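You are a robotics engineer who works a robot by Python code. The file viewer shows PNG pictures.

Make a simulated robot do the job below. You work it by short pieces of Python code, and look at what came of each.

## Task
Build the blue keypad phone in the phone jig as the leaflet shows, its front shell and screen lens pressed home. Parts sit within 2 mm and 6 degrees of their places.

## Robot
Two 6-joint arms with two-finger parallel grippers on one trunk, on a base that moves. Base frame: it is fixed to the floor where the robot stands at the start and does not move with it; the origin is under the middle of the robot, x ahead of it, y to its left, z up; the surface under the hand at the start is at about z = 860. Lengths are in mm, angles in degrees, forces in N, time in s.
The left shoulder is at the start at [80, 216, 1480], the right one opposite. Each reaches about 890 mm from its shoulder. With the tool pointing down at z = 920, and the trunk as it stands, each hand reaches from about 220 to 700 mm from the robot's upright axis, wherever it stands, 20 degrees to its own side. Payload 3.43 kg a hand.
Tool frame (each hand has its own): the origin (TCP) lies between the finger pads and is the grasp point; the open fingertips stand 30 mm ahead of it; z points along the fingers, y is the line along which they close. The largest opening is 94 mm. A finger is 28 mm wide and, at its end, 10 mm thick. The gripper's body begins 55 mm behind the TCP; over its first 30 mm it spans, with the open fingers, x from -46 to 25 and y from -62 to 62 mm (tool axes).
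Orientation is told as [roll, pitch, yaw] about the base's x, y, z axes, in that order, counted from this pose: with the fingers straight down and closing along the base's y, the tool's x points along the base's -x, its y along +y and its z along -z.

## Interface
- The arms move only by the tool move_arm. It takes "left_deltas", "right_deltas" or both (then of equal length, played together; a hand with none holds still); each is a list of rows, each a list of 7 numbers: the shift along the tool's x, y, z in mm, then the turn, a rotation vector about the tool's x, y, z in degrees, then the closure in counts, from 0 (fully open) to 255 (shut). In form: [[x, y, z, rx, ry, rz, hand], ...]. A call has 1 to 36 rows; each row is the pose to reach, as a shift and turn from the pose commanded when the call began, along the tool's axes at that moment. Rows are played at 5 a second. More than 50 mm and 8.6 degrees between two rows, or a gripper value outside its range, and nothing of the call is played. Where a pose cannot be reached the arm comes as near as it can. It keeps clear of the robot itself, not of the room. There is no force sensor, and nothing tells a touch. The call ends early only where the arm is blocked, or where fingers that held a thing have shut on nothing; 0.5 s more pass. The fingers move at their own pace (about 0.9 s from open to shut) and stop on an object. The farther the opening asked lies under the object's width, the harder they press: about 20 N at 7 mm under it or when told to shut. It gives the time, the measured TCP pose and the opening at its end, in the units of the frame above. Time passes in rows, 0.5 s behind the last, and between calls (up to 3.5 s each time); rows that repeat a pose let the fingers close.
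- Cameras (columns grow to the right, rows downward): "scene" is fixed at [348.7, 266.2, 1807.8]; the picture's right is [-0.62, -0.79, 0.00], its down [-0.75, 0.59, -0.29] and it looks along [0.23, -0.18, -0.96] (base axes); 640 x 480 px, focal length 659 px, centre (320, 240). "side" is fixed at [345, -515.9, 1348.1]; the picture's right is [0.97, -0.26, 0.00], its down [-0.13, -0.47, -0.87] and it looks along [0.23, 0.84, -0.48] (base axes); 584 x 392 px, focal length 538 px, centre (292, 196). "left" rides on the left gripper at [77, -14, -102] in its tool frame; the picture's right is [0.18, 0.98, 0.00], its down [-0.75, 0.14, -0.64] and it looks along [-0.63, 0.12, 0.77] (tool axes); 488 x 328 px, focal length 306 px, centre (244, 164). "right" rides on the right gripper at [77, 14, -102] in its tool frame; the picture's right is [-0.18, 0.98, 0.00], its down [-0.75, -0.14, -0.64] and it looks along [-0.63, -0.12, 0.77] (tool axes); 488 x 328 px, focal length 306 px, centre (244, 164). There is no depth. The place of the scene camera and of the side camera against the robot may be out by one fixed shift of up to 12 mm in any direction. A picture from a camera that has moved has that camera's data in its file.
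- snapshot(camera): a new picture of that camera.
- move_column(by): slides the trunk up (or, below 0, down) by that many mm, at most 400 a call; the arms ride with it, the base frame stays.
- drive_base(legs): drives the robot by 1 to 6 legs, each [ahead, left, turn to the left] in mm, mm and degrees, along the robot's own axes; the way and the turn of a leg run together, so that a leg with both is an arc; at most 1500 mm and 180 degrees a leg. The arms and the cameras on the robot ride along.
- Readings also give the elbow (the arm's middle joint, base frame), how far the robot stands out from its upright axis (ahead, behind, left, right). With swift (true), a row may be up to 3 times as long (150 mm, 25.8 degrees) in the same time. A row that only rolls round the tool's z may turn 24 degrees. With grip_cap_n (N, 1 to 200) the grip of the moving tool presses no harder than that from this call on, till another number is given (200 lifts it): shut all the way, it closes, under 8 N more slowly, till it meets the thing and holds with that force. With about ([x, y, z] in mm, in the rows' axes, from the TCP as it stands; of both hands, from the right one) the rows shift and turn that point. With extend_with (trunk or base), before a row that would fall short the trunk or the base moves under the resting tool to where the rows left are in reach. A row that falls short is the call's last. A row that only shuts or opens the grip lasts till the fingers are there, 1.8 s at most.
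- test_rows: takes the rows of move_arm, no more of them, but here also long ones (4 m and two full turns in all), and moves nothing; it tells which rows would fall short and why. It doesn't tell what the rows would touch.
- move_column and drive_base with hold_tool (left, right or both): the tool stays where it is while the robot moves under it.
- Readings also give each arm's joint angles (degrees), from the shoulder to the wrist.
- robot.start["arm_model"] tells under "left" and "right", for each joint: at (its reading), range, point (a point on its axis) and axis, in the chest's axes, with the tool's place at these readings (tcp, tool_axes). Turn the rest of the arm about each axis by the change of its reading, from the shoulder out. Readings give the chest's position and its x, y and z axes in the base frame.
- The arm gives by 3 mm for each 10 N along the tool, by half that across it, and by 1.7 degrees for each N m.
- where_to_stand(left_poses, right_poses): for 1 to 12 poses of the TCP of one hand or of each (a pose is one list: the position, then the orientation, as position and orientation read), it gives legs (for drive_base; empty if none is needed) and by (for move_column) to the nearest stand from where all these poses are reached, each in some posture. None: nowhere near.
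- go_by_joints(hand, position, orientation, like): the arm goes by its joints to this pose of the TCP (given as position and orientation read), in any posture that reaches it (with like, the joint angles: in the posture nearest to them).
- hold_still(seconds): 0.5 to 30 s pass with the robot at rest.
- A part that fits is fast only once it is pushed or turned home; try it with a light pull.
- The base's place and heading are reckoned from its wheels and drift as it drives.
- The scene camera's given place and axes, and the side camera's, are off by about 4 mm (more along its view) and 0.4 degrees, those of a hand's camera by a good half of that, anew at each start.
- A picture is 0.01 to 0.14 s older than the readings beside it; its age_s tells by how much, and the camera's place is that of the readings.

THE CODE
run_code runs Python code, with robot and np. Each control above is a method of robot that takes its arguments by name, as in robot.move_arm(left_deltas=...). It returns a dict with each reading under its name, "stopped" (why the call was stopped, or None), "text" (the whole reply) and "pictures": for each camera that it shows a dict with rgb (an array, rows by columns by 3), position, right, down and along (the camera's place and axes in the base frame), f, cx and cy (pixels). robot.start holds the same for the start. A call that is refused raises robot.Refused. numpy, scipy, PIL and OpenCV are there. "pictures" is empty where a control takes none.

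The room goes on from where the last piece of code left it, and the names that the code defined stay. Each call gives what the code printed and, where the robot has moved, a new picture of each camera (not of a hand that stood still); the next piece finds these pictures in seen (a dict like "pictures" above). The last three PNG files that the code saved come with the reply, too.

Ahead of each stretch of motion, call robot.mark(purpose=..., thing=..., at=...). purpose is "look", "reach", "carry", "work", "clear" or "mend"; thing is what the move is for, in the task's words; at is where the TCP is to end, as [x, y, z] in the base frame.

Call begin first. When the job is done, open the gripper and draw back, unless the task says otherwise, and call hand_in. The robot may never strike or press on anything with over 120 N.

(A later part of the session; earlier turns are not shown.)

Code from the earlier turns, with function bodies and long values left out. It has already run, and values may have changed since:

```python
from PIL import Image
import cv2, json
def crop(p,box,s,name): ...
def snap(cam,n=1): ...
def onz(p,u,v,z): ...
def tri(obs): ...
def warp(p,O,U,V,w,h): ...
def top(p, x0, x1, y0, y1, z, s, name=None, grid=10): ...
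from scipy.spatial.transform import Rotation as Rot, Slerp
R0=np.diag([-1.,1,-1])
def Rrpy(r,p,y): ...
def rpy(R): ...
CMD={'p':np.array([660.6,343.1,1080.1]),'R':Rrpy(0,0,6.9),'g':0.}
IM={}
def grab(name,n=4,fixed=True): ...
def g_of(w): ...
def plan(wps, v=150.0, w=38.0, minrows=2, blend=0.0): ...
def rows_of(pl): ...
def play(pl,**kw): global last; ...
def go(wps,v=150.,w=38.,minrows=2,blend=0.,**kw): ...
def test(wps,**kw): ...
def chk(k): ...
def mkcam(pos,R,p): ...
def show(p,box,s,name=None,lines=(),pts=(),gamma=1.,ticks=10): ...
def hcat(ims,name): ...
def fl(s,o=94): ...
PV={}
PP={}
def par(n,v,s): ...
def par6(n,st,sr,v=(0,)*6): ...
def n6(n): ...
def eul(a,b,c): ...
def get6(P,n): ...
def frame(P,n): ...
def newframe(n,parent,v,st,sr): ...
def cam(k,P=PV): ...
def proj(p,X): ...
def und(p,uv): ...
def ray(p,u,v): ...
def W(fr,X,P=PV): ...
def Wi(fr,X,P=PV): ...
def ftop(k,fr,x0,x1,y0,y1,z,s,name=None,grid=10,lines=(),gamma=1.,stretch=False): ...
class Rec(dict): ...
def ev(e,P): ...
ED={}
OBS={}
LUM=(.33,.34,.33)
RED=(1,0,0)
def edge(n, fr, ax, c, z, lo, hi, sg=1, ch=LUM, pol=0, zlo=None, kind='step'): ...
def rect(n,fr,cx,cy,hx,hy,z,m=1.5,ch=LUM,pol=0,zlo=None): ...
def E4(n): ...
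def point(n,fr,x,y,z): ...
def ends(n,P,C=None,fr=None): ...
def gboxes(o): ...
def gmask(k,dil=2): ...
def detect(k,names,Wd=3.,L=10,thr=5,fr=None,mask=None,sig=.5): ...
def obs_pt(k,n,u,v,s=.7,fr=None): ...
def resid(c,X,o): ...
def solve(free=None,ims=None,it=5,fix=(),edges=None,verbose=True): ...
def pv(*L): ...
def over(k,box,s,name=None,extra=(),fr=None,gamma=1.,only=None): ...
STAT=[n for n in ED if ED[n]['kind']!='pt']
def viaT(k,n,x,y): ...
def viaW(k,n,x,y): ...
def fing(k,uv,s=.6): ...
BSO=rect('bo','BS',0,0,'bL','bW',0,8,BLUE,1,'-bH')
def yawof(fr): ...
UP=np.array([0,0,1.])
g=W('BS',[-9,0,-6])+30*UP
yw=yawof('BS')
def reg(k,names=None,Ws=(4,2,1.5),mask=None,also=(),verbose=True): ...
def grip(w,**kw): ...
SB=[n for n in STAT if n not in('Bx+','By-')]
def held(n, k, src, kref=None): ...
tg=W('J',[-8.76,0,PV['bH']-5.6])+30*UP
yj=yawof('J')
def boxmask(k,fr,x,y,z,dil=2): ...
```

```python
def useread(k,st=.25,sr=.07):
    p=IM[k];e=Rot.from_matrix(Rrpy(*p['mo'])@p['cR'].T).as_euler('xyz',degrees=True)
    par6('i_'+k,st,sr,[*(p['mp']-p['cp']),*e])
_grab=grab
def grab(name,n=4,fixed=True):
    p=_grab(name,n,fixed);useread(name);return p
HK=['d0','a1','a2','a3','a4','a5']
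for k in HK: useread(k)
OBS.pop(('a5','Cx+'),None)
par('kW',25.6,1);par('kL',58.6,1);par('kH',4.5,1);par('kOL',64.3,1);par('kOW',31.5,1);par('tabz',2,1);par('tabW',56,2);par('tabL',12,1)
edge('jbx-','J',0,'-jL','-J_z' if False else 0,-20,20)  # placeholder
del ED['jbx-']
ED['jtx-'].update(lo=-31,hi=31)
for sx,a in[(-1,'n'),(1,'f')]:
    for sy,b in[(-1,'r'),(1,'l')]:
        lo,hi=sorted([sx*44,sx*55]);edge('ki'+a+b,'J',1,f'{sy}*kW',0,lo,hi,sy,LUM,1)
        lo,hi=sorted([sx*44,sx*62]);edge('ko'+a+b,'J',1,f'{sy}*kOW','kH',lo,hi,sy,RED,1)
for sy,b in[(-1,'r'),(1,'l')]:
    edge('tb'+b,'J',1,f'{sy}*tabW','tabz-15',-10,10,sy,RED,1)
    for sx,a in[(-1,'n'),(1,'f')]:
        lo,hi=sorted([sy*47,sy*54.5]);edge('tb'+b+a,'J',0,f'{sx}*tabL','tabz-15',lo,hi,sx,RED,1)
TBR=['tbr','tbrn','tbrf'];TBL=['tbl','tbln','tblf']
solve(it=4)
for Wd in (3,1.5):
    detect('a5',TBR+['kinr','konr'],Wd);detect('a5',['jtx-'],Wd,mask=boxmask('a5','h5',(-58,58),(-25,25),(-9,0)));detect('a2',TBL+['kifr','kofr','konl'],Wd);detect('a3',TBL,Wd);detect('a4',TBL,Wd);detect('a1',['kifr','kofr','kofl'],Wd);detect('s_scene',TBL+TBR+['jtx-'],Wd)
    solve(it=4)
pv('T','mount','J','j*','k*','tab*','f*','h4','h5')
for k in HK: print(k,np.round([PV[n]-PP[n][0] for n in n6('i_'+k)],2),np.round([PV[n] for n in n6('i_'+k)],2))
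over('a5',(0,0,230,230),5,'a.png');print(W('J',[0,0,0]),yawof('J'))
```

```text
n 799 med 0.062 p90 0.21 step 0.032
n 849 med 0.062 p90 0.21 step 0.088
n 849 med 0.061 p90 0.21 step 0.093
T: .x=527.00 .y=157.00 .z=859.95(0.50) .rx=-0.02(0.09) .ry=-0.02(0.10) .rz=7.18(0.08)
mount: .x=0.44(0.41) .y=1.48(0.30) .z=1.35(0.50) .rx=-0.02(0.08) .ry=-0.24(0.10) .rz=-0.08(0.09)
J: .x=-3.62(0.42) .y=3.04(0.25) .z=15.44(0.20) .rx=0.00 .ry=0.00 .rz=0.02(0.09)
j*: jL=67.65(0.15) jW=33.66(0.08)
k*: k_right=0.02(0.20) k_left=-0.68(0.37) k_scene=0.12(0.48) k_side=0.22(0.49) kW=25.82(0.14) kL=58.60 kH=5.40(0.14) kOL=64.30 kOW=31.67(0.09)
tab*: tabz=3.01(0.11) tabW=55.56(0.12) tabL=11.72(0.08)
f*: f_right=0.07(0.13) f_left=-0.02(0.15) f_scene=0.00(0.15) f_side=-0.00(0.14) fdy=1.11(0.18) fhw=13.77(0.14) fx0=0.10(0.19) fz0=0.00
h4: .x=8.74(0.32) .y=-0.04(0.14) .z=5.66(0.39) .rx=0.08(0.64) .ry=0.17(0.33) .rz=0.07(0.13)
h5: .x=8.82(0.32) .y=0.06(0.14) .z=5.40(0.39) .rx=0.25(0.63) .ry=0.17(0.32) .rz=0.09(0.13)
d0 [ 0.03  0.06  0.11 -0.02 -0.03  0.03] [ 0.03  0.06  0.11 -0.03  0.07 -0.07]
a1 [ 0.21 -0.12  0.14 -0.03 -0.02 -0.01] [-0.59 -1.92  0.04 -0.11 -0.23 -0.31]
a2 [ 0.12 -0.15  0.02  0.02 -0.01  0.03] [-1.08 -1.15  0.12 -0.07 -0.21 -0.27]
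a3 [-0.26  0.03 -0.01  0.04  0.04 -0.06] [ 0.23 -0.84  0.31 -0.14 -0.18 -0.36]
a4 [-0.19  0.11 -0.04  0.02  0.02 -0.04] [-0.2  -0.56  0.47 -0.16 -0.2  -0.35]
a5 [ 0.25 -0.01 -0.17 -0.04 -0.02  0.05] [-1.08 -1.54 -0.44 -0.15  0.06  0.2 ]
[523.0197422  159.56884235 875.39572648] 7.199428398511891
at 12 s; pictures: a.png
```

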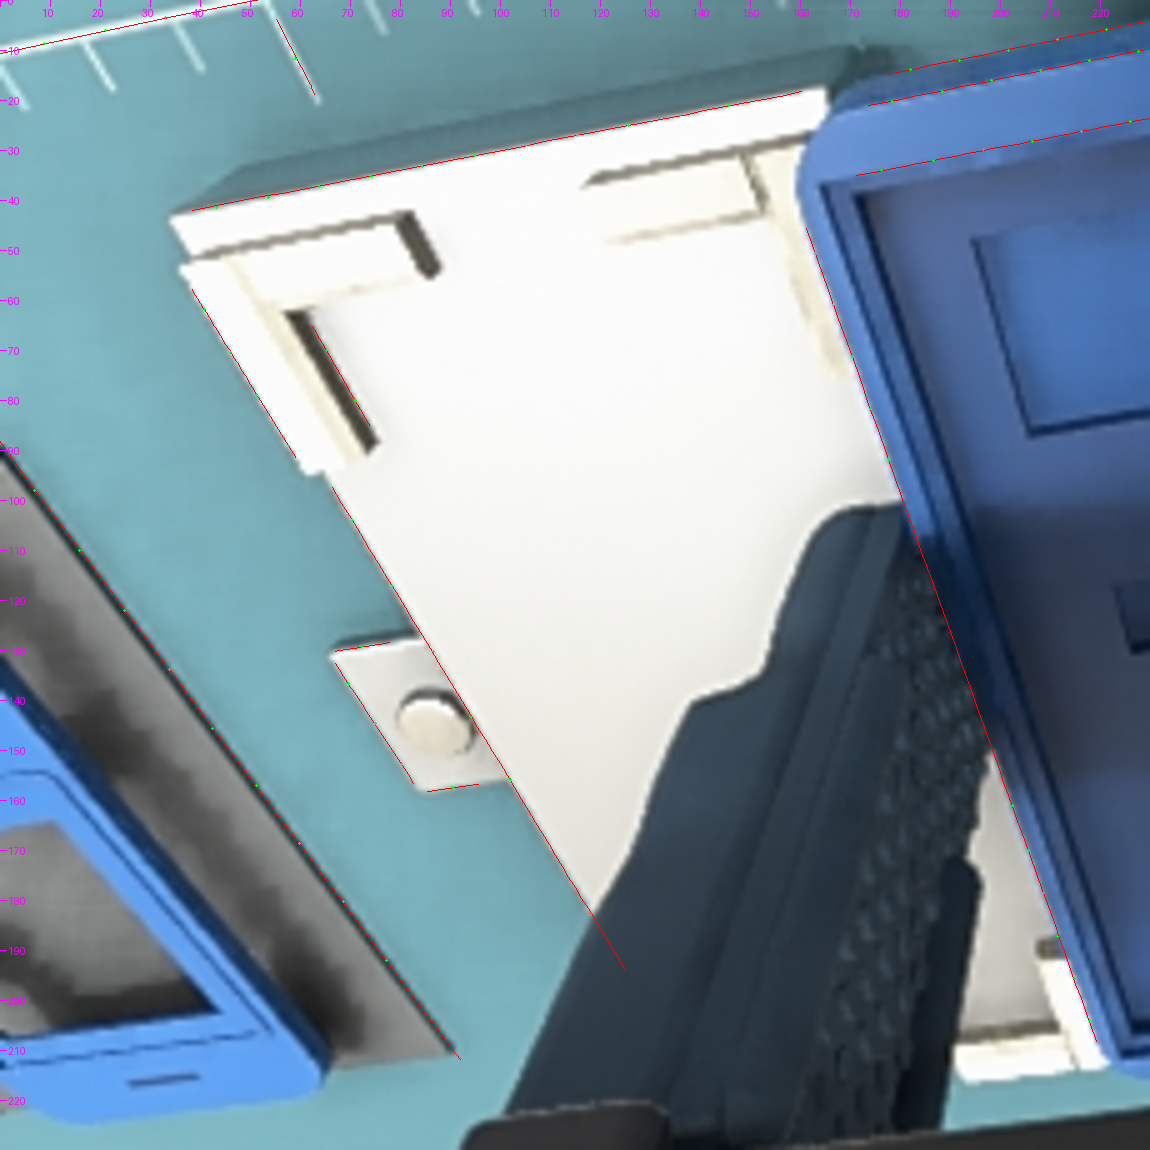

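```python
OFF=np.array([-.6,-1.,0])
def want(h,fr,xyz,yaw=0.,level=True):
    # TCP pose that puts held frame h at xyz (and yaw) in frame fr, with the tool upright
    t,R=get6(PV,h);Ru=eul(0,0,yawof(fr)+yaw-PV[h+'.rz']) if level else frame(PV,fr)[1]@eul(0,0,yaw)@R.T
    return W(fr,xyz)-Ru@t+Ru[:,2]*30,Ru@R0
def rel(h,fr):
    t,R=frame(PV,h);t0,R0_=frame(PV,fr);return np.r_[R0_.T@(t-t0),Rot.from_matrix(R0_.T@R).as_euler('xyz',degrees=True)].round(2)
def corr(k,pR,rot=True):
    t,R=get6(PV,'i_'+k);return pR[0]-t,(R.T@pR[1] if rot else pR[1])
p_,R_=want('h5','J',[0,0,PV['bH']+7.5])
go([(p_-OFF+[0,0,6],R_,None),(p_-OFF,R_,None)],v=70,blend=6);grab('a6')
held('h6','a6','h5','a5')
JE=['jty+','jty-','jtx-']+TBL+TBR+['konr','konl','kofr','kofl']
SJ=[n for n in STAT if n not in('Cx+',)]
reg('a6',SJ+JE,Ws=(2.5,1.5),mask=boxmask('a6','h6',(-58,58),(-25,25),(-9,0),0))
for Wd in(3,1.5): detect('a6',BSO+['btx-','bix-'],Wd,fr='h6');solve(['h6'],['a6'])
pv('h6');print(rel('h6','J'))
over('a6',(0,0,488,250),3,'a.png');
```

```text
t 14.3 cmd [514.87 159.42 916.15] [0.   0.   7.11] read [515.6, 156.9, 916.3] [-0.1, 0.1, 7.1] open 50.1 j [-5.9, -6.3, 0.0, 104.2, 0.0, -98.0, 5.6] trunk 29.0  
n 14 med 0.126 p90 0.32 step 0.001
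i_a6: .x=-0.04(0.12) .y=-2.32(0.09) .z=-0.27(0.18) .rx=-0.11(0.04) .ry=0.19(0.06) .rz=-0.05(0.05)
n 52 med 0.09 p90 0.26 step 0.0
n 57 med 0.098 p90 0.26 step 0.0
h6: .x=8.96(0.07) .y=0.01(0.07) .z=5.31(0.31) .rx=0.24(0.63) .ry=-0.21(0.30) .rz=0.13(0.10)
[ 4.500e-01 -1.470e+00  1.577e+01  1.800e-01  1.000e-02 -1.000e-02]
at 14 s; pictures: scene, right, side, a.png
```

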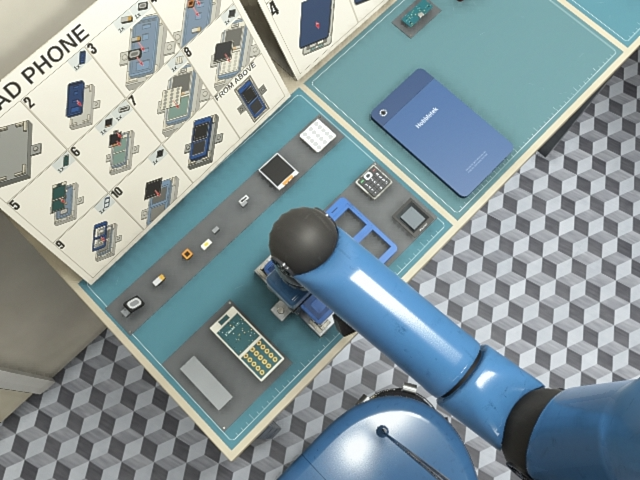

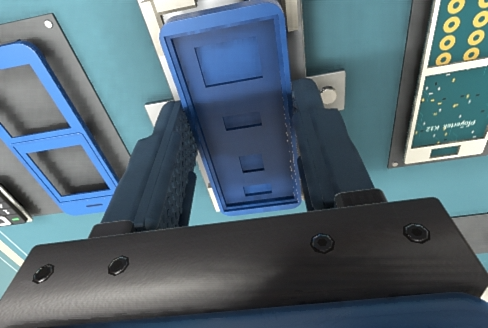

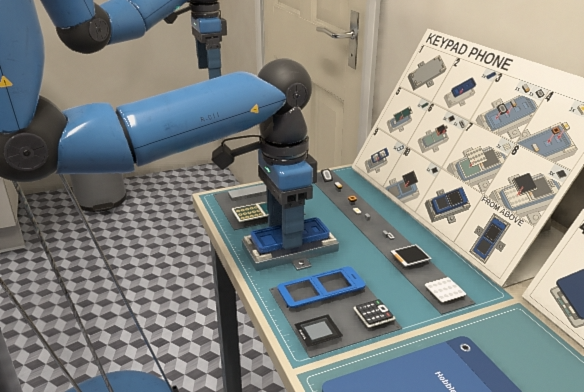

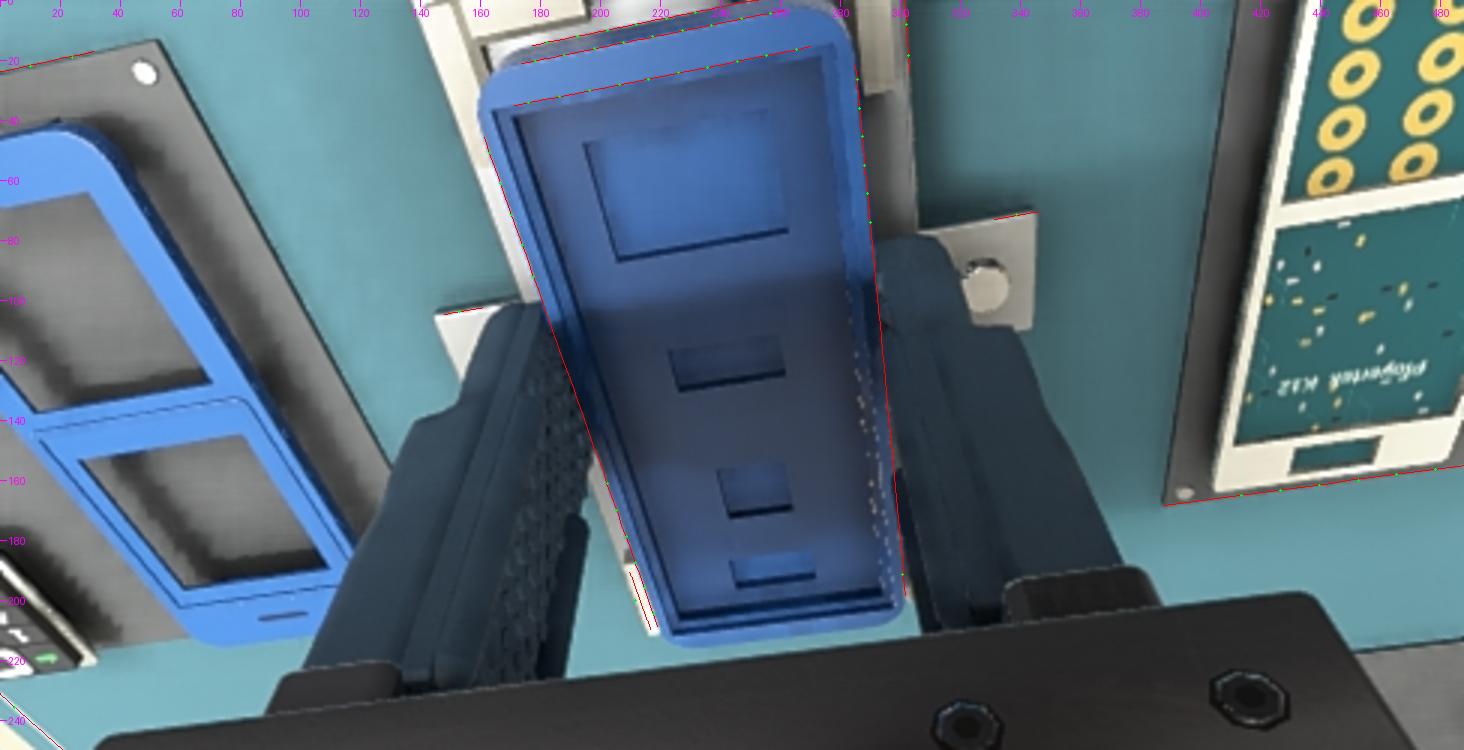

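```python
np.set_printoptions(suppress=True,linewidth=160)
grab('a6b',fixed=False)
print(IM['a6']['position'],seen['right']['position'],IM['a6b']['position'],np.abs(IM['a6b']['rgb'].astype(float)-IM['a6']['rgb']).mean())
for k in HK+['a6']:
    p=IM[k];R=Rrpy(*p['mo']);print(k,(R.T@(p['position']-p['mp'])).round(2),(cam(k)['position']-p['position']).round(2))
m=boxmask('a6','h6',(-58,58),(-25,25),(-9,0),0)
detect('a6',['Cy+','By-'],4,L=14);solve(['i_a6'],['a6'])
print({kk[1]:OBS[kk]['r'].round(2) for kk in OBS if kk[0]=='a6' and not kk[1].startswith('b')})
hcat([over('a6',(30,0,140,160),6,extra=['Cy+','Cx-']),over('a6',(370,0,480,180),6,extra=['By-'])],'a.png')
```

```text
[ 437.3  163.2 1019.8] [ 437.3  163.2 1019.8] [ 437.3  163.2 1019.8] 1.0667024856723977
d0 [  75.6    16.14 -102.47] [-1.78 -0.83 -1.75]
a1 [  75.13   14.69 -104.19] [-2.19  0.48 -3.44]
a2 [  75.94   13.92 -103.89] [-1.51  1.21 -3.23]
a3 [  75.55   14.81 -102.52] [-2.12  0.54 -1.82]
a4 [  75.55   14.91 -102.52] [-2.08  0.53 -1.89]
a5 [  76.02   14.38 -102.69] [-1.35  0.88 -2.25]
a6 [  77.1    15.75 -103.39] [-0.89 -0.07 -3.02]
n 75 med 0.165 p90 1.62 step 0.058
{'Bx+': array([0.18, 0.15, 0.23, 0.24, 0.16, 0.2 ]), 'Cx-': array([0.32, 0.29]), 'Ly-': array([-0.78]), 'tbln': array([-0.38]), 'tbrn': array([-0.19]), 'konl': array([-2.04, -2.05]), 'kofr': array([0.16]), 'Cy+': array([0.54, 0.52, 0.46, 0.44, 0.37, 0.35, 0.33, 0.32, 0.28]), 'By-': array([2.1 , 1.96, 1.91, 1.79, 1.76, 1.64, 1.6 , 1.51, 1.38])}
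at 14 s; pictures: a.png
```

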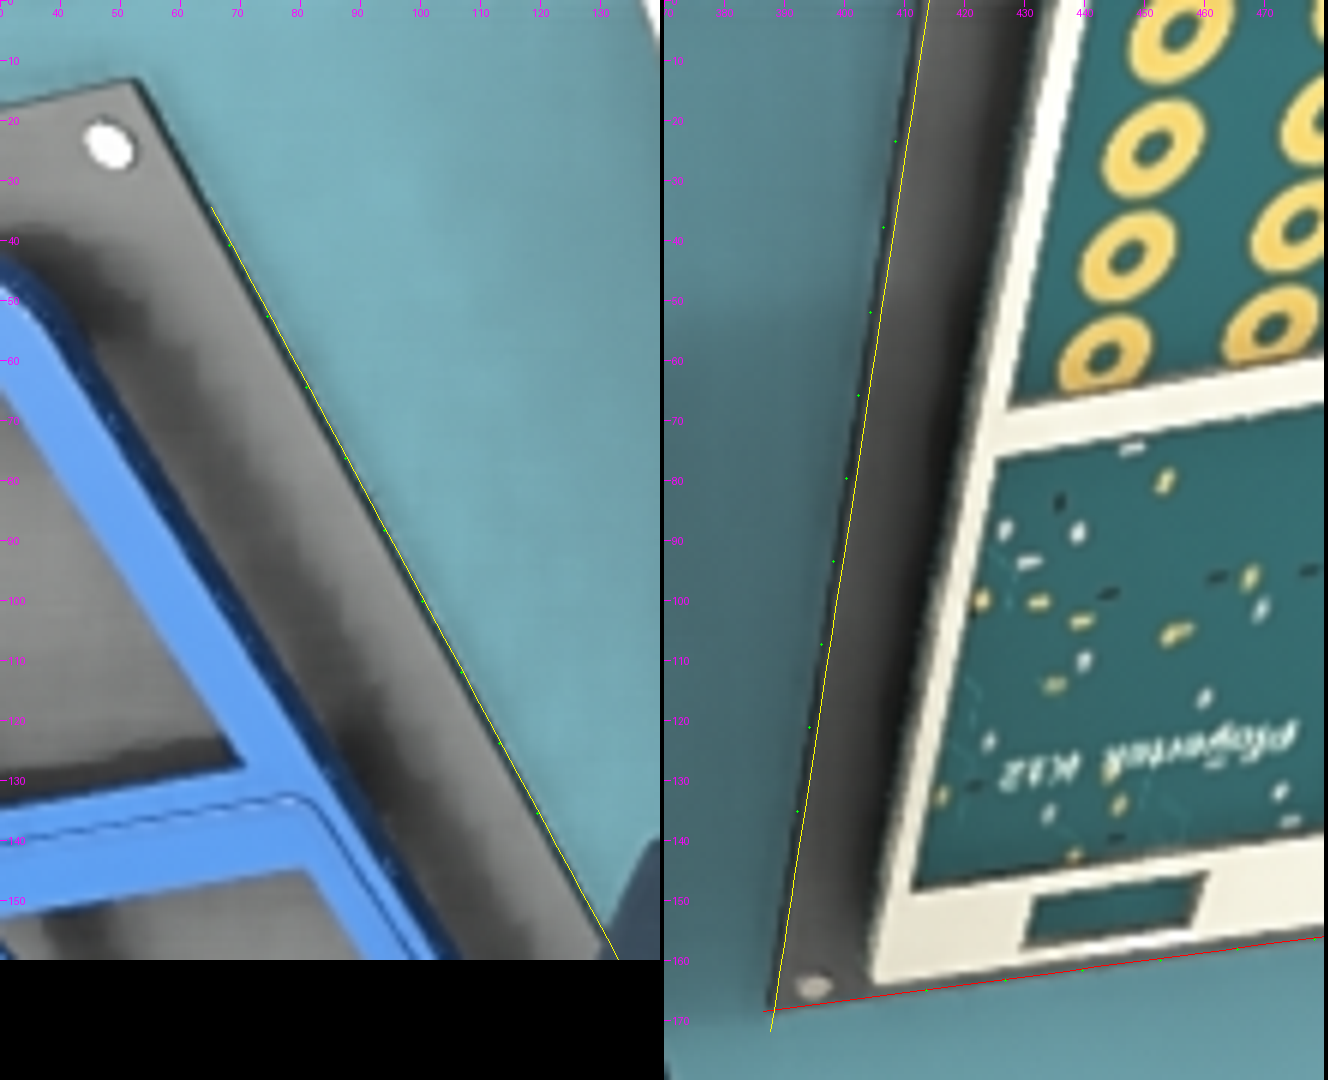

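```python
for n in ['konl','kofr']: OBS.pop(('a6',n),None)
PP['trz']=(.8,.3)
JE=['jty+','jty-','jtx-']+TBL+TBR+['konr']
for Wd in(4,2,1.5):
    detect('a6',SJ+JE,Wd,L=14,mask=m);solve(it=4)
print({kk[1]:OBS[kk]['r'].round(2) for kk in OBS if kk[0]=='a6' and not kk[1].startswith('b')})
pv('T','mount','J','trz','k_right','h6','i_a6');print(rel('h6','J'))
over('a6',(0,0,488,250),3,'a.png');
```

```text
n 934 med 0.07 p90 0.21 step 0.097
n 934 med 0.07 p90 0.21 step 0.094
n 934 med 0.07 p90 0.21 step 0.093
{'Bx+': array([0.14, 0.14, 0.19, 0.19, 0.1 , 0.14]), 'By-': array([ 0.2 ,  0.22,  0.15,  0.17,  0.09,  0.1 ,  0.06,  0.07,  0.04, -0.03]), 'Cx-': array([0.07, 0.04]), 'Cy+': array([ 0.13,  0.1 ,  0.07,  0.05,  0.01,  0.01, -0.01, -0.  , -0.03]), 'Ly-': array([-0.17]), 'jty+': array([-0.05, -0.08, -0.09]), 'jty-': array([-0.1 , -0.12, -0.1 , -0.08]), 'tbl': array([0.27]), 'tbln': array([-0.15]), 'tbr': array([0.15]), 'tbrn': array([-0.01]), 'konr': array([0.23, 0.11, 0.15])}
T: .x=527.00 .y=157.00 .z=859.90(0.45) .rx=-0.03(0.08) .ry=-0.07(0.09) .rz=7.29(0.07)
mount: .x=0.75(0.40) .y=1.42(0.27) .z=1.03(0.45) .rx=0.00(0.07) .ry=-0.27(0.09) .rz=-0.19(0.08)
J: .x=-3.23(0.37) .y=2.47(0.21) .z=15.53(0.18) .rx=0.00 .ry=0.00 .rz=0.05(0.07)
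trz: trz=0.57(0.22)
k_right: k_right=0.07(0.19)
h6: .x=8.96(0.30) .y=0.02(0.14) .z=5.30(0.37) .rx=0.24(0.64) .ry=-0.19(0.33) .rz=0.23(0.13)
i_a6: .x=0.18(0.19) .y=-1.64(0.16) .z=-0.02(0.19) .rx=-0.09(0.05) .ry=0.13(0.06) .rz=-0.03(0.05)
[ 0.42 -0.23 15.98  0.19  0.02 -0.04]
at 14 s; pictures: a.png
```

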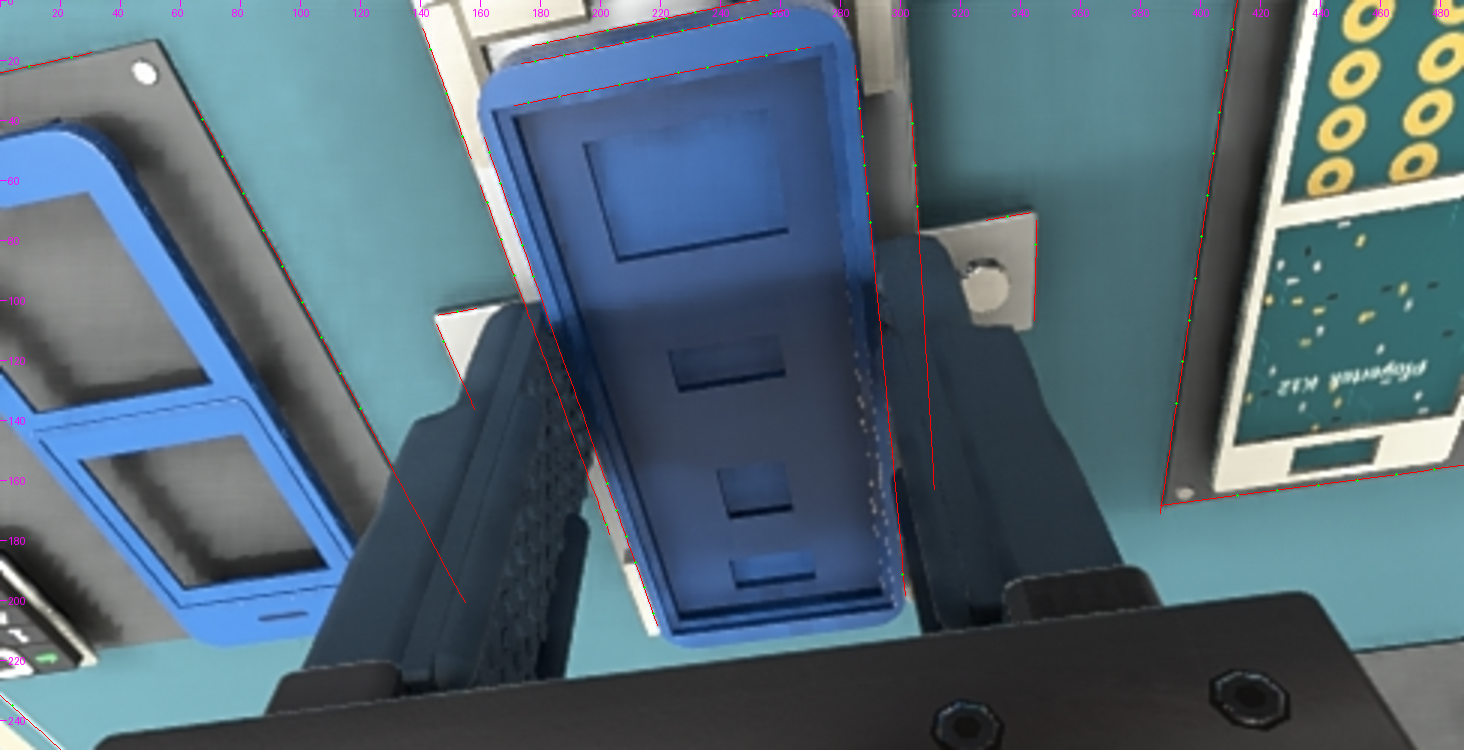

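```python
def useread(k,st=.4,sr=.08,keep=False):
    p=IM[k];e=Rot.from_matrix(Rrpy(*p['mo'])@p['cR'].T).as_euler('xyz',degrees=True)
    old=[PV.get(n) for n in n6('i_'+k)]
    par6('i_'+k,[st,st,.3],sr,[*(.65*(p['mp']-p['cp'])+.35*OFF),*e])
    if keep:
        for n,v in zip(n6('i_'+k),old): PV[n]=v
HK.append('a6')
for k in HK: useread(k,keep=True)
solve(it=4);print(rel('h6','J'))
RJ=frame(PV,'J')[1]
go([(CMD['p']+RJ@[-.25,.15,-7.2],None,None)],v=14);grab('a7')
held('h7','a7','h6','a6')
reg('a7',SJ+JE,mask=boxmask('a7','h7',(-58,58),(-25,25),(-9,0),0))
for Wd in(3,1.5): detect('a7',BSO+['btx-','bix-'],Wd,fr='h7');solve(['h7'],['a7'])
pv('h6','h7');print(rel('h7','J'))
over('a7',(110,0,370,230),5,'a.png');
```

```text
n 934 med 0.063 p90 0.2 step 0.084
[ 0.4  -0.2  16.    0.16  0.02 -0.02]
t 15.6 cmd [514.6  159.54 908.95] [0.   0.   7.11] read [514.3, 158.2, 908.3] [-0.1, 0.1, 7.1] open 50.1 j [-5.9, -6.3, 0.0, 102.9, 0.0, -96.6, 5.7] trunk 29.0  
n 38 med 0.064 p90 0.19 step 0.0
i_a7: .x=0.27(0.11) .y=-1.30(0.06) .z=0.15(0.08) .rx=-0.10(0.05) .ry=0.09(0.07) .rz=0.00(0.04)
n 74 med 0.106 p90 0.24 step 0.001
n 82 med 0.103 p90 0.22 step 0.0
h6: .x=8.95(0.30) .y=0.02(0.14) .z=5.32(0.37) .rx=0.25(0.64) .ry=-0.10(0.33) .rz=0.23(0.14)
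h7: .x=8.96(0.08) .y=0.03(0.07) .z=5.48(0.30) .rx=0.21(0.63) .ry=-0.50(0.29) .rz=0.25(0.09)
[ 0.51 -0.08  9.1   0.13 -0.4   0.03]
at 16 s; pictures: scene, right, side, a.png
```

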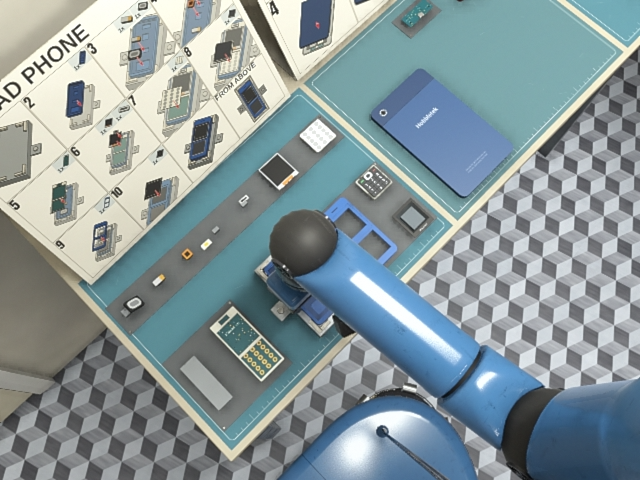

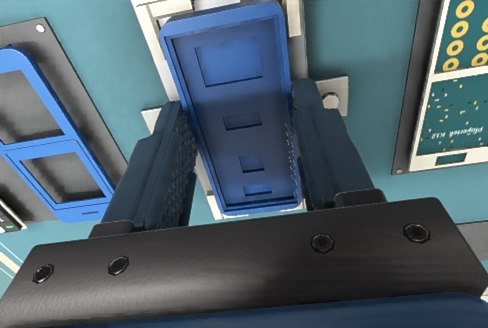

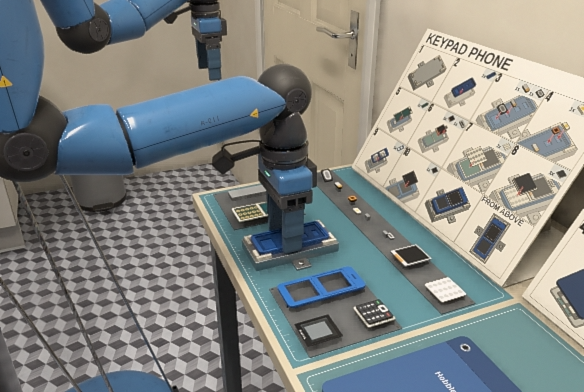

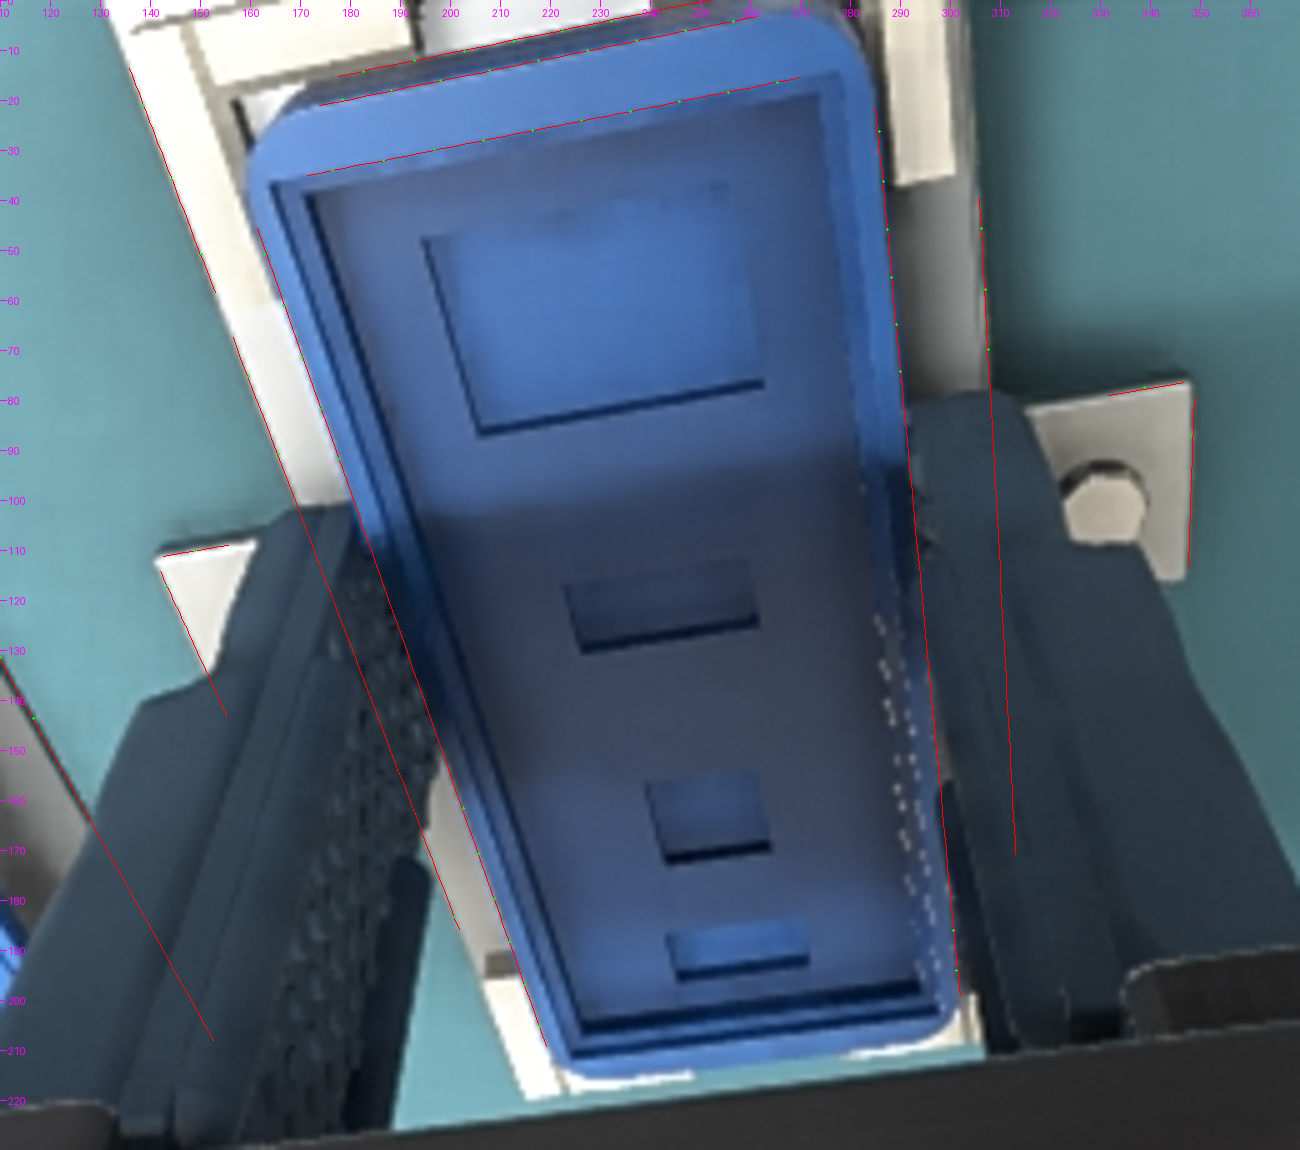

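```python
robot.mark(purpose='clear',thing='back shell',at=(CMD['p']).tolist())
grip(60);grab('a8')
newframe('B','J',[.3,0,8.8,0,0,0],[1,1,1],[.3,.3,1])
reg('a8',SJ+JE,mask=boxmask('a8','B',(-58,58),(-25,25),(-9,0),0))
for Wd in(3,1.5): detect('a8',['box+','boy-','boy+','btx-','bix-'],Wd,fr='B');solve(['B'],['a8'])
pv('B')
hcat([ftop('a8','B',-60,60,-28,28,-4.5,9,stretch=(30,150),grid=5),ftop('a2','BS',-60,60,-28,28,-4.5,9,stretch=(30,170),grid=5),ftop('a1','BS',-60,60,-28,28,-4.5,9,stretch=(30,170),grid=5)],'a.png')
Image.fromarray(np.vstack([ftop(k,'T',135,175,15,220,13,7,grid=10) for k in ['s_scene','d0_side','d0','a1']])).save('b.png')
```

```text
t 16.4 cmd [514.6  159.54 908.95] [0.   0.   7.11] read [513.4, 158.4, 909.9] [-0.1, 0.1, 7.1] open 59.9 j [-6.1, -6.4, 0.0, 102.9, 0.0, -96.6, 5.9] trunk 29.0  
n 35 med 0.094 p90 0.2 step 0.0
i_a8: .x=-0.44(0.12) .y=-0.47(0.07) .z=-0.01(0.08) .rx=-0.13(0.05) .ry=0.09(0.07) .rz=0.02(0.04)
n 87 med 0.091 p90 0.24 step 0.0
n 89 med 0.089 p90 0.23 step 0.0
B: .x=0.33(0.09) .y=0.04(0.06) .z=9.13(0.27) .rx=0.02(0.28) .ry=0.08(0.26) .rz=0.02(0.10)
at 16 s; pictures: scene, right, side, a.png, b.png
```

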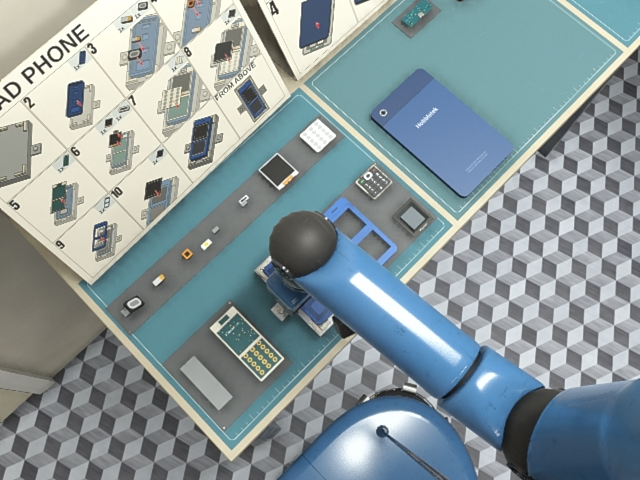

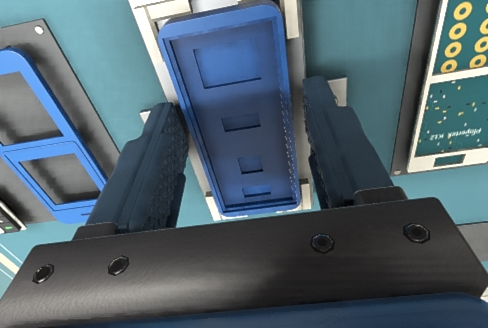

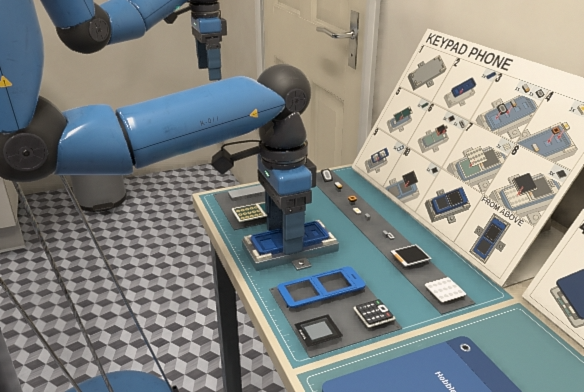

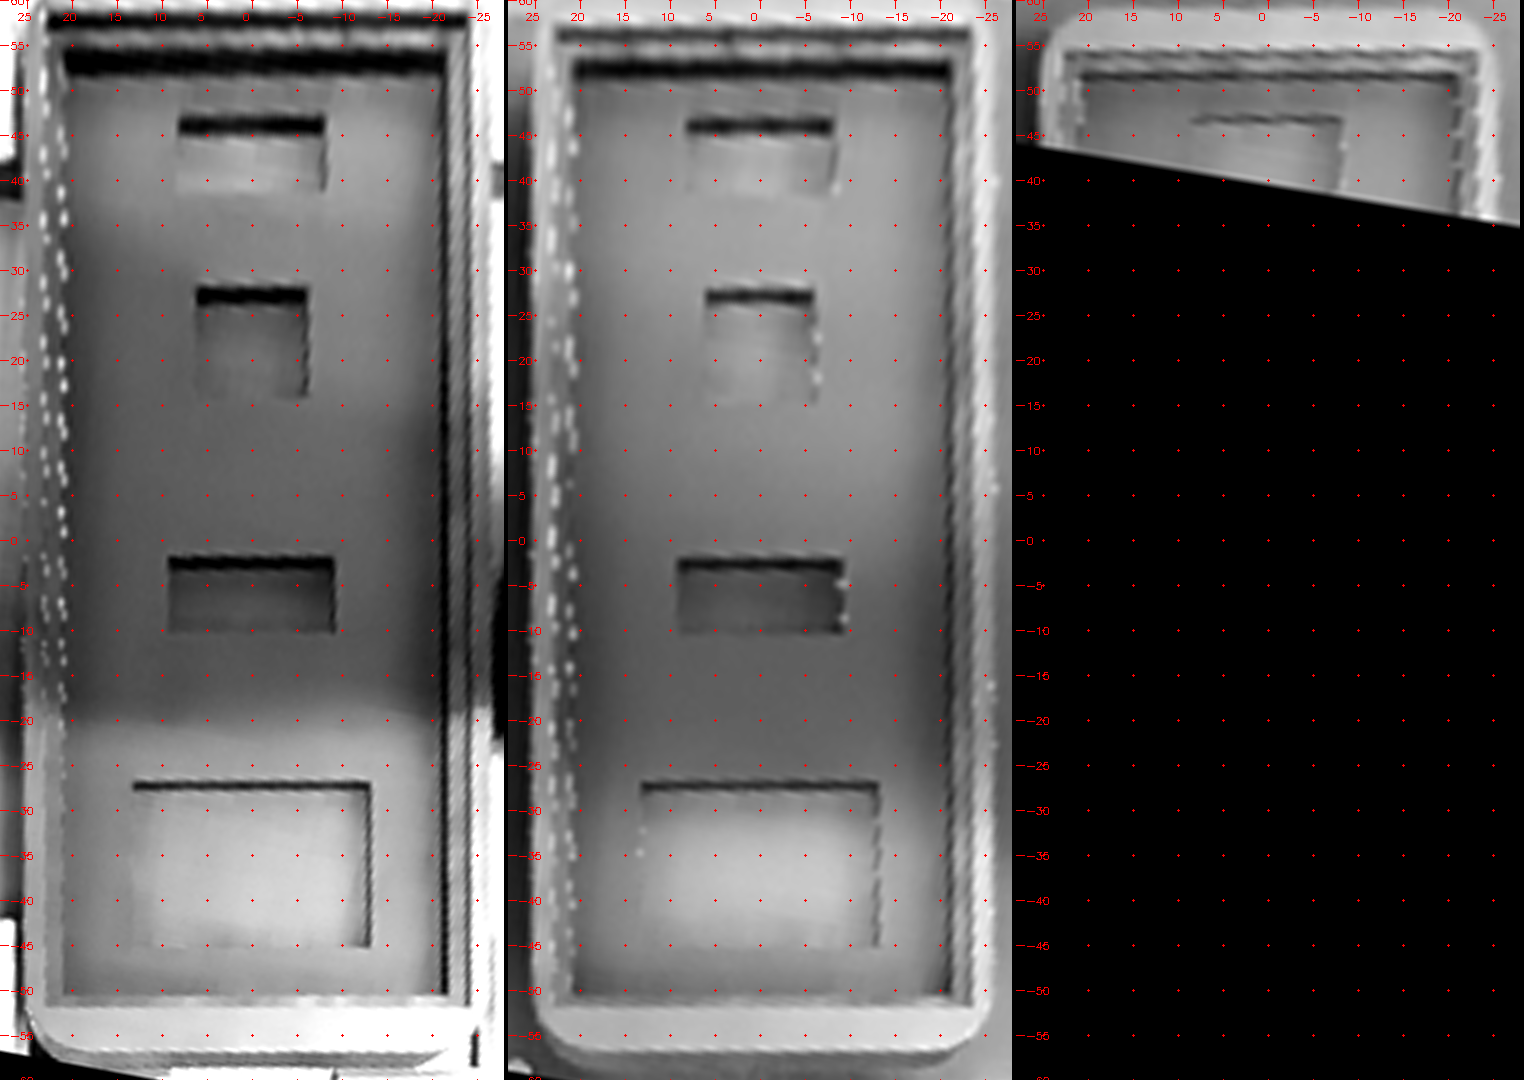

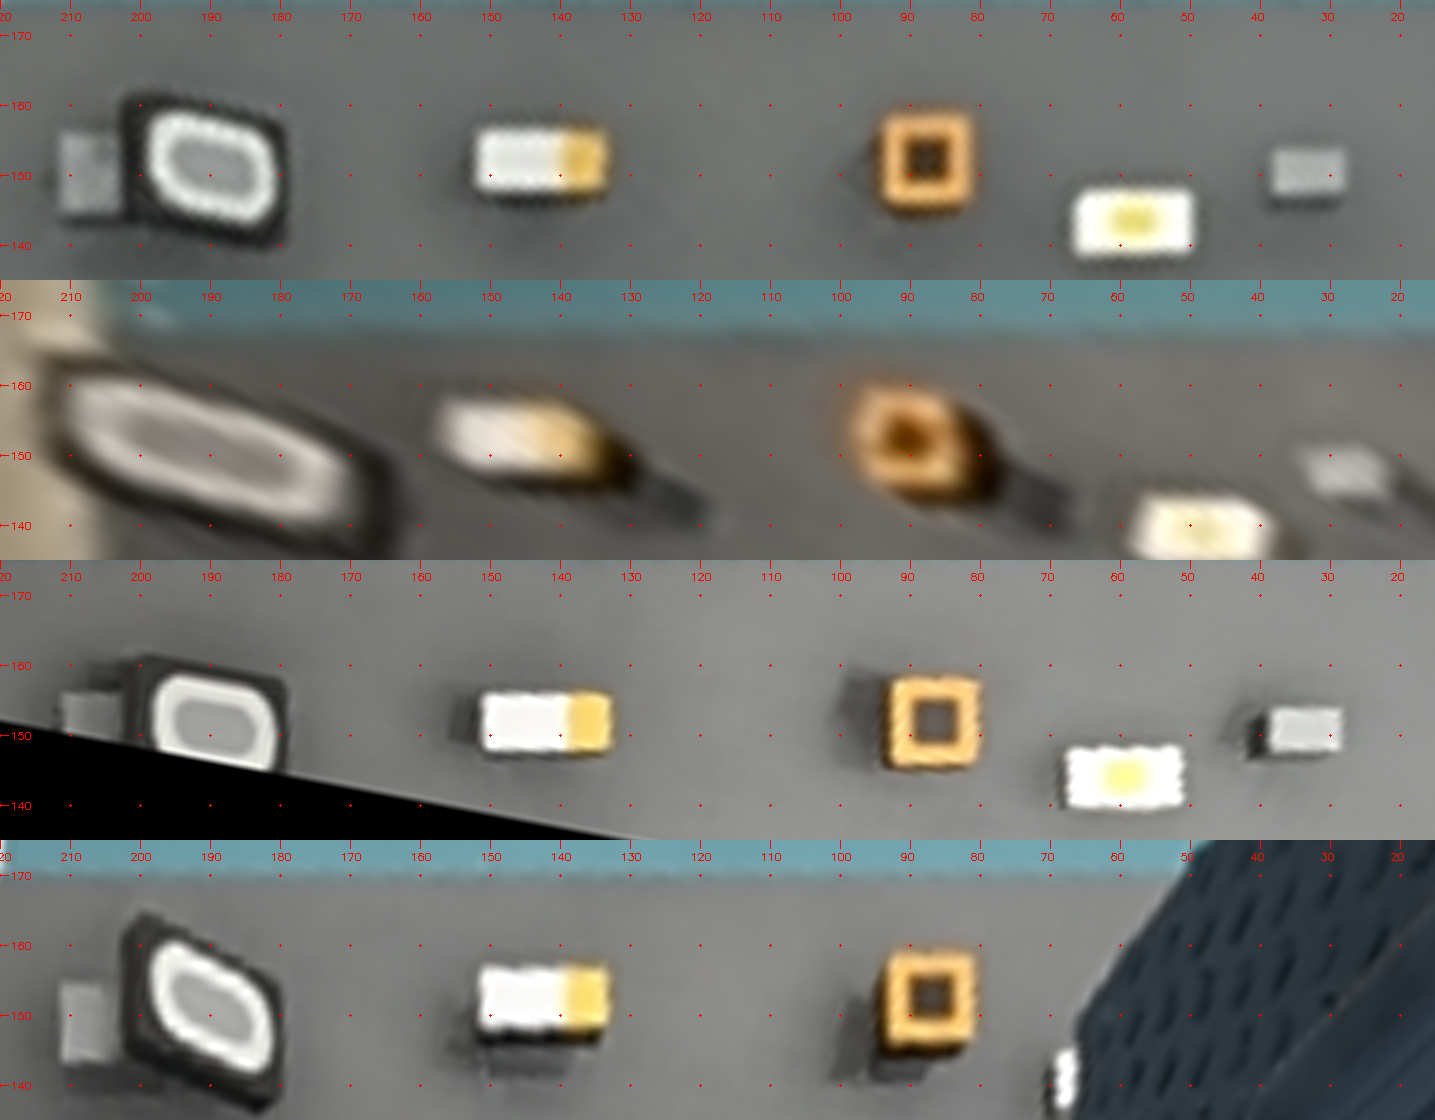

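```python
HK+=['a7','a8']
YEL=(.5,.5,-1);ORG=(1,0,-1)
newframe('MO','T',[151.8,142.3,14.5,0,0,0],[2,2,2],[.5,.5,3]);par('mx',4,.4);par('my',9,.4)
MOT=rect('mt','MO',0,0,'mx','my',0,1,RED,1)
newframe('CA','T',[151.8,87.3,14.5,0,0,0],[2,2,2],[.5,.5,3]);par('cx',6,.4);par('cy',6,.4)
CAT=rect('ct','CA',0,0,'cx','cy',0,1,RED,1)
newframe('LE','T',[146,57.5,5,0,0,0],[2,2,2],[.5,.5,3]);par('lx',4,.4);par('ly',8,.4)
LET=rect('lt','LE',0,0,'lx','ly',0,1,RED,1)
newframe('SP','T',[151.3,189.5,12,33,0,-3],[2,2,2],[6,3,5]);par('sx',9,.3);par('sy',13,.3);par('sH',4,.5);par('srx',7,1);par('sry',11,1)
SPR=rect('sr','SP',0,0,'srx','sry',0,5,LUM,1);SPO=rect('so','SP',0,0,'sx','sy',0,3,LUM,-1,'-sH')
for Wd in(2.5,1.5,1.2):
    for k in ['s_scene','d0_side','d0','a1']:
        detect(k,MOT+CAT+(LET if k!='a1' else [])+SPR+['sox-','sox+','soy-'],Wd,L=6)
    solve(['MO','CA','LE','SP','mx','my','cx','cy','lx','ly','sx','sy','sH','srx','sry'])
pv('MO','CA','LE','SP','mx','my','cx','cy','lx','ly','s*')
Image.fromarray(np.vstack([over('d0',(110,0,300,45),8),over('a1',(140,110,330,165),8),over('d0_side',(310,160,405,220),16)[:720]])).save('a.png')
```

```text
n 1207 med 0.068 p90 0.22 step 0.004
n 1206 med 0.068 p90 0.22 step 0.003
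n 1206 med 0.068 p90 0.22 step 0.003
MO: .x=151.47(0.14) .y=142.42(0.14) .z=14.39(0.29) .rx=0.05(0.49) .ry=-0.06(0.50) .rz=0.08(1.02)
CA: .x=151.55(0.16) .y=87.18(0.15) .z=14.38(0.30) .rx=0.05(0.49) .ry=-0.06(0.50) .rz=0.33(1.67)
LE: .x=145.19(0.15) .y=57.05(0.20) .z=6.82(0.35) .rx=0.07(0.49) .ry=-0.01(0.50) .rz=0.13(1.55)
SP: .x=150.87(0.19) .y=189.37(0.14) .z=12.87(0.37) .rx=35.54(1.62) .ry=-0.33(1.51) .rz=-0.37(1.36)
mx: mx=4.08(0.08)
my: my=9.04(0.13)
cx: cx=6.06(0.10)
cy: cy=6.09(0.12)
lx: lx=4.36(0.11)
ly: ly=8.29(0.17)
s*: sx=9.12(0.15) sy=12.90(0.24) sH=4.10(0.32) srx=6.72(0.16) sry=10.58(0.27)
at 16 s; pictures: a.png
```

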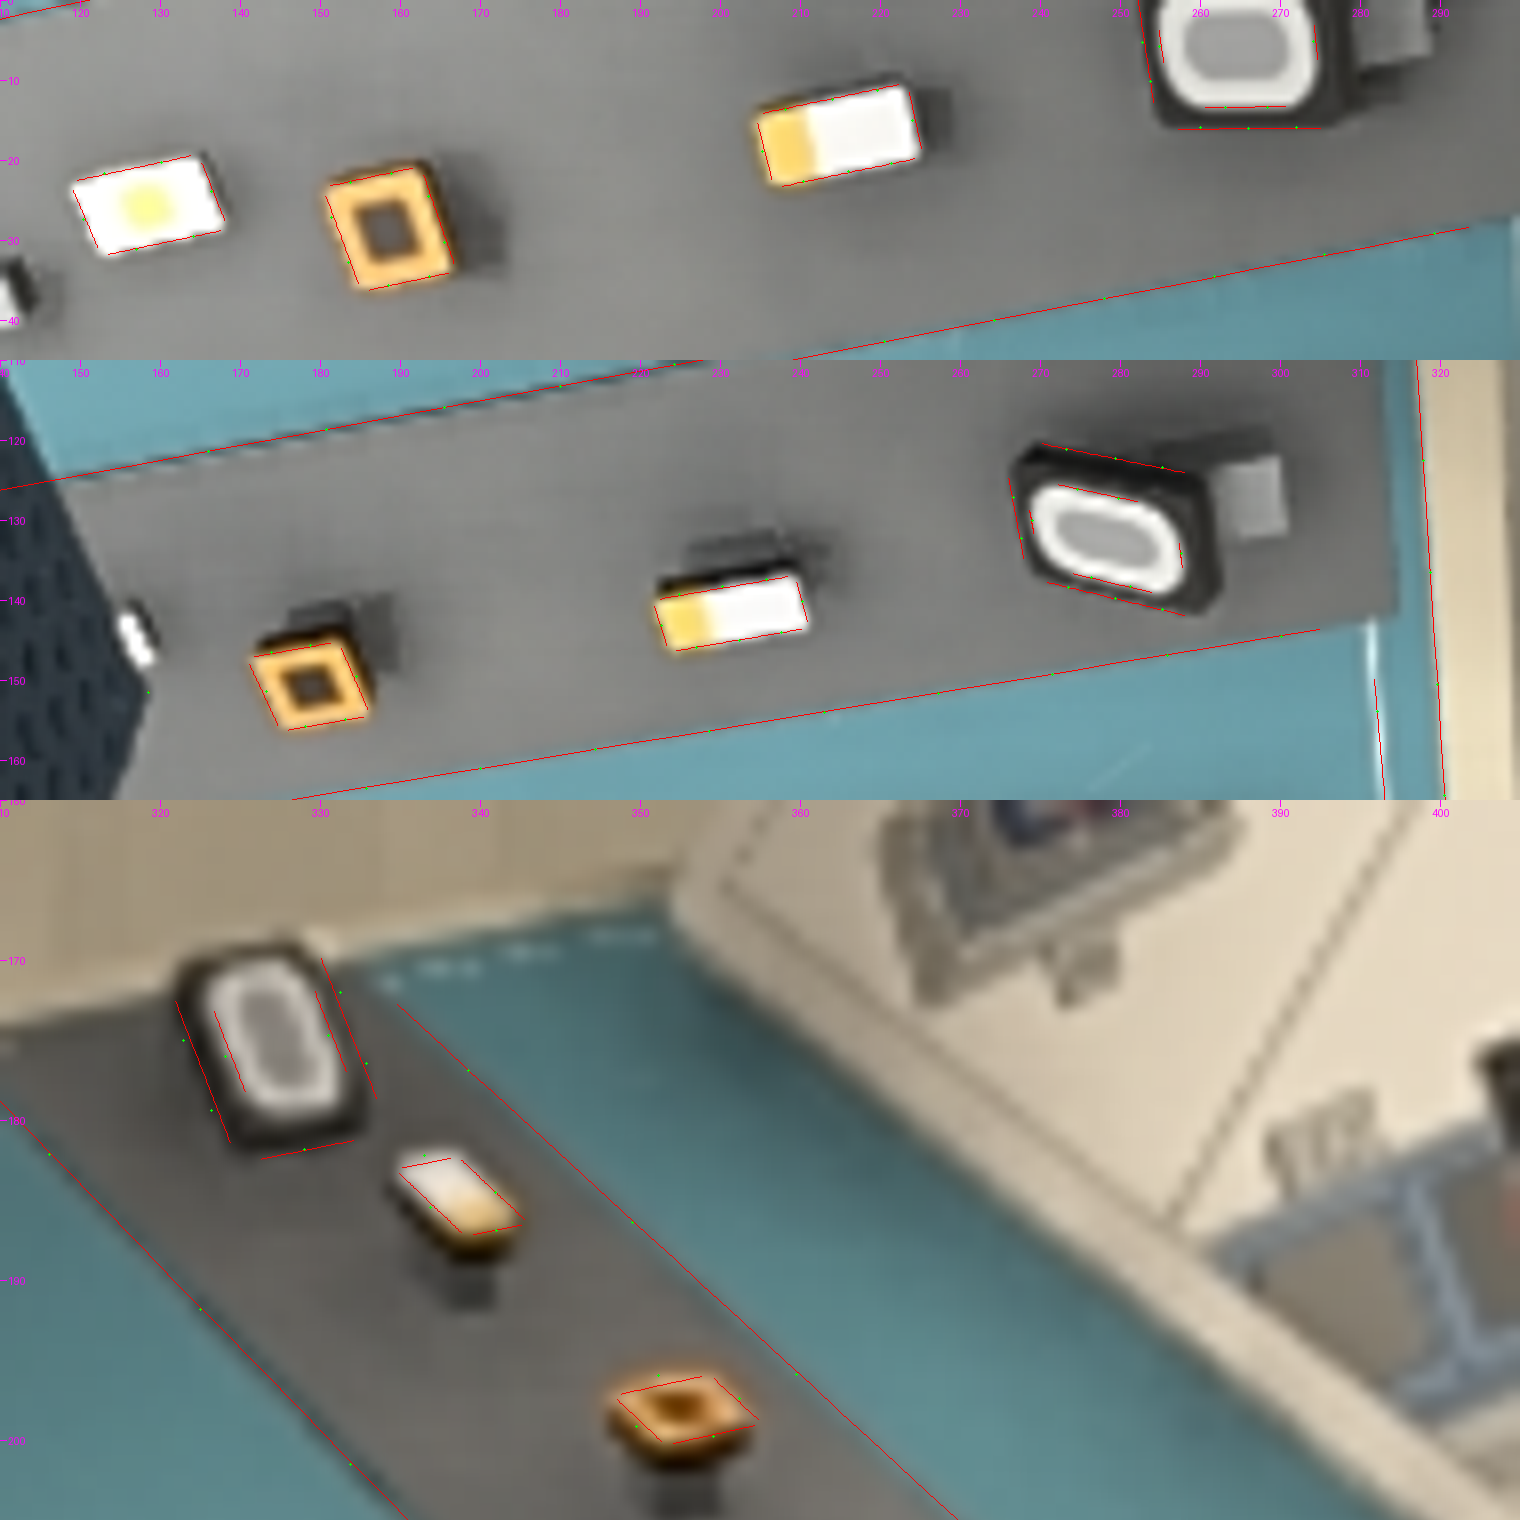

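```python
OFF=np.array([-.4,-.7,0.1])
yT=yawof('T');gm=W('MO',[0,0,-2.3])+30*UP
wps=[(CMD['p']+30*UP,None,None),(gm+32*UP-OFF,[0,0,yT-90],24),(gm+12*UP-OFF,None,24)]
test(wps,v=110,blend=10)
robot.mark(purpose='reach',thing='vibration motor',at=gm.tolist())
go(wps,v=110,blend=10);grab('m1')
reg('m1',STAT+MOT+CAT)
over('m1',(0,0,488,250),3,'a.png');over('m1',(190,60,310,210),8,'b.png');
```

```text
every row is in reach
t 20.3 cmd [659.54 318.23 913.9 ] [  0.    0.  -82.7] read [659.5, 316.4, 915.5] [-0.1, 0.1, -82.8] open 22.8 j [-19.8, 25.9, 0.0, 61.7, 0.2, -87.6, 109.5] trunk 29.0  
n 40 med 0.211 p90 0.52 step 0.006
i_m1: .x=-0.66(0.08) .y=-1.15(0.15) .z=-0.06(0.15) .rx=0.11(0.07) .ry=-0.06(0.07) .rz=-0.24(0.06)
at 20 s; pictures: scene, right, side, a.png, b.png
```

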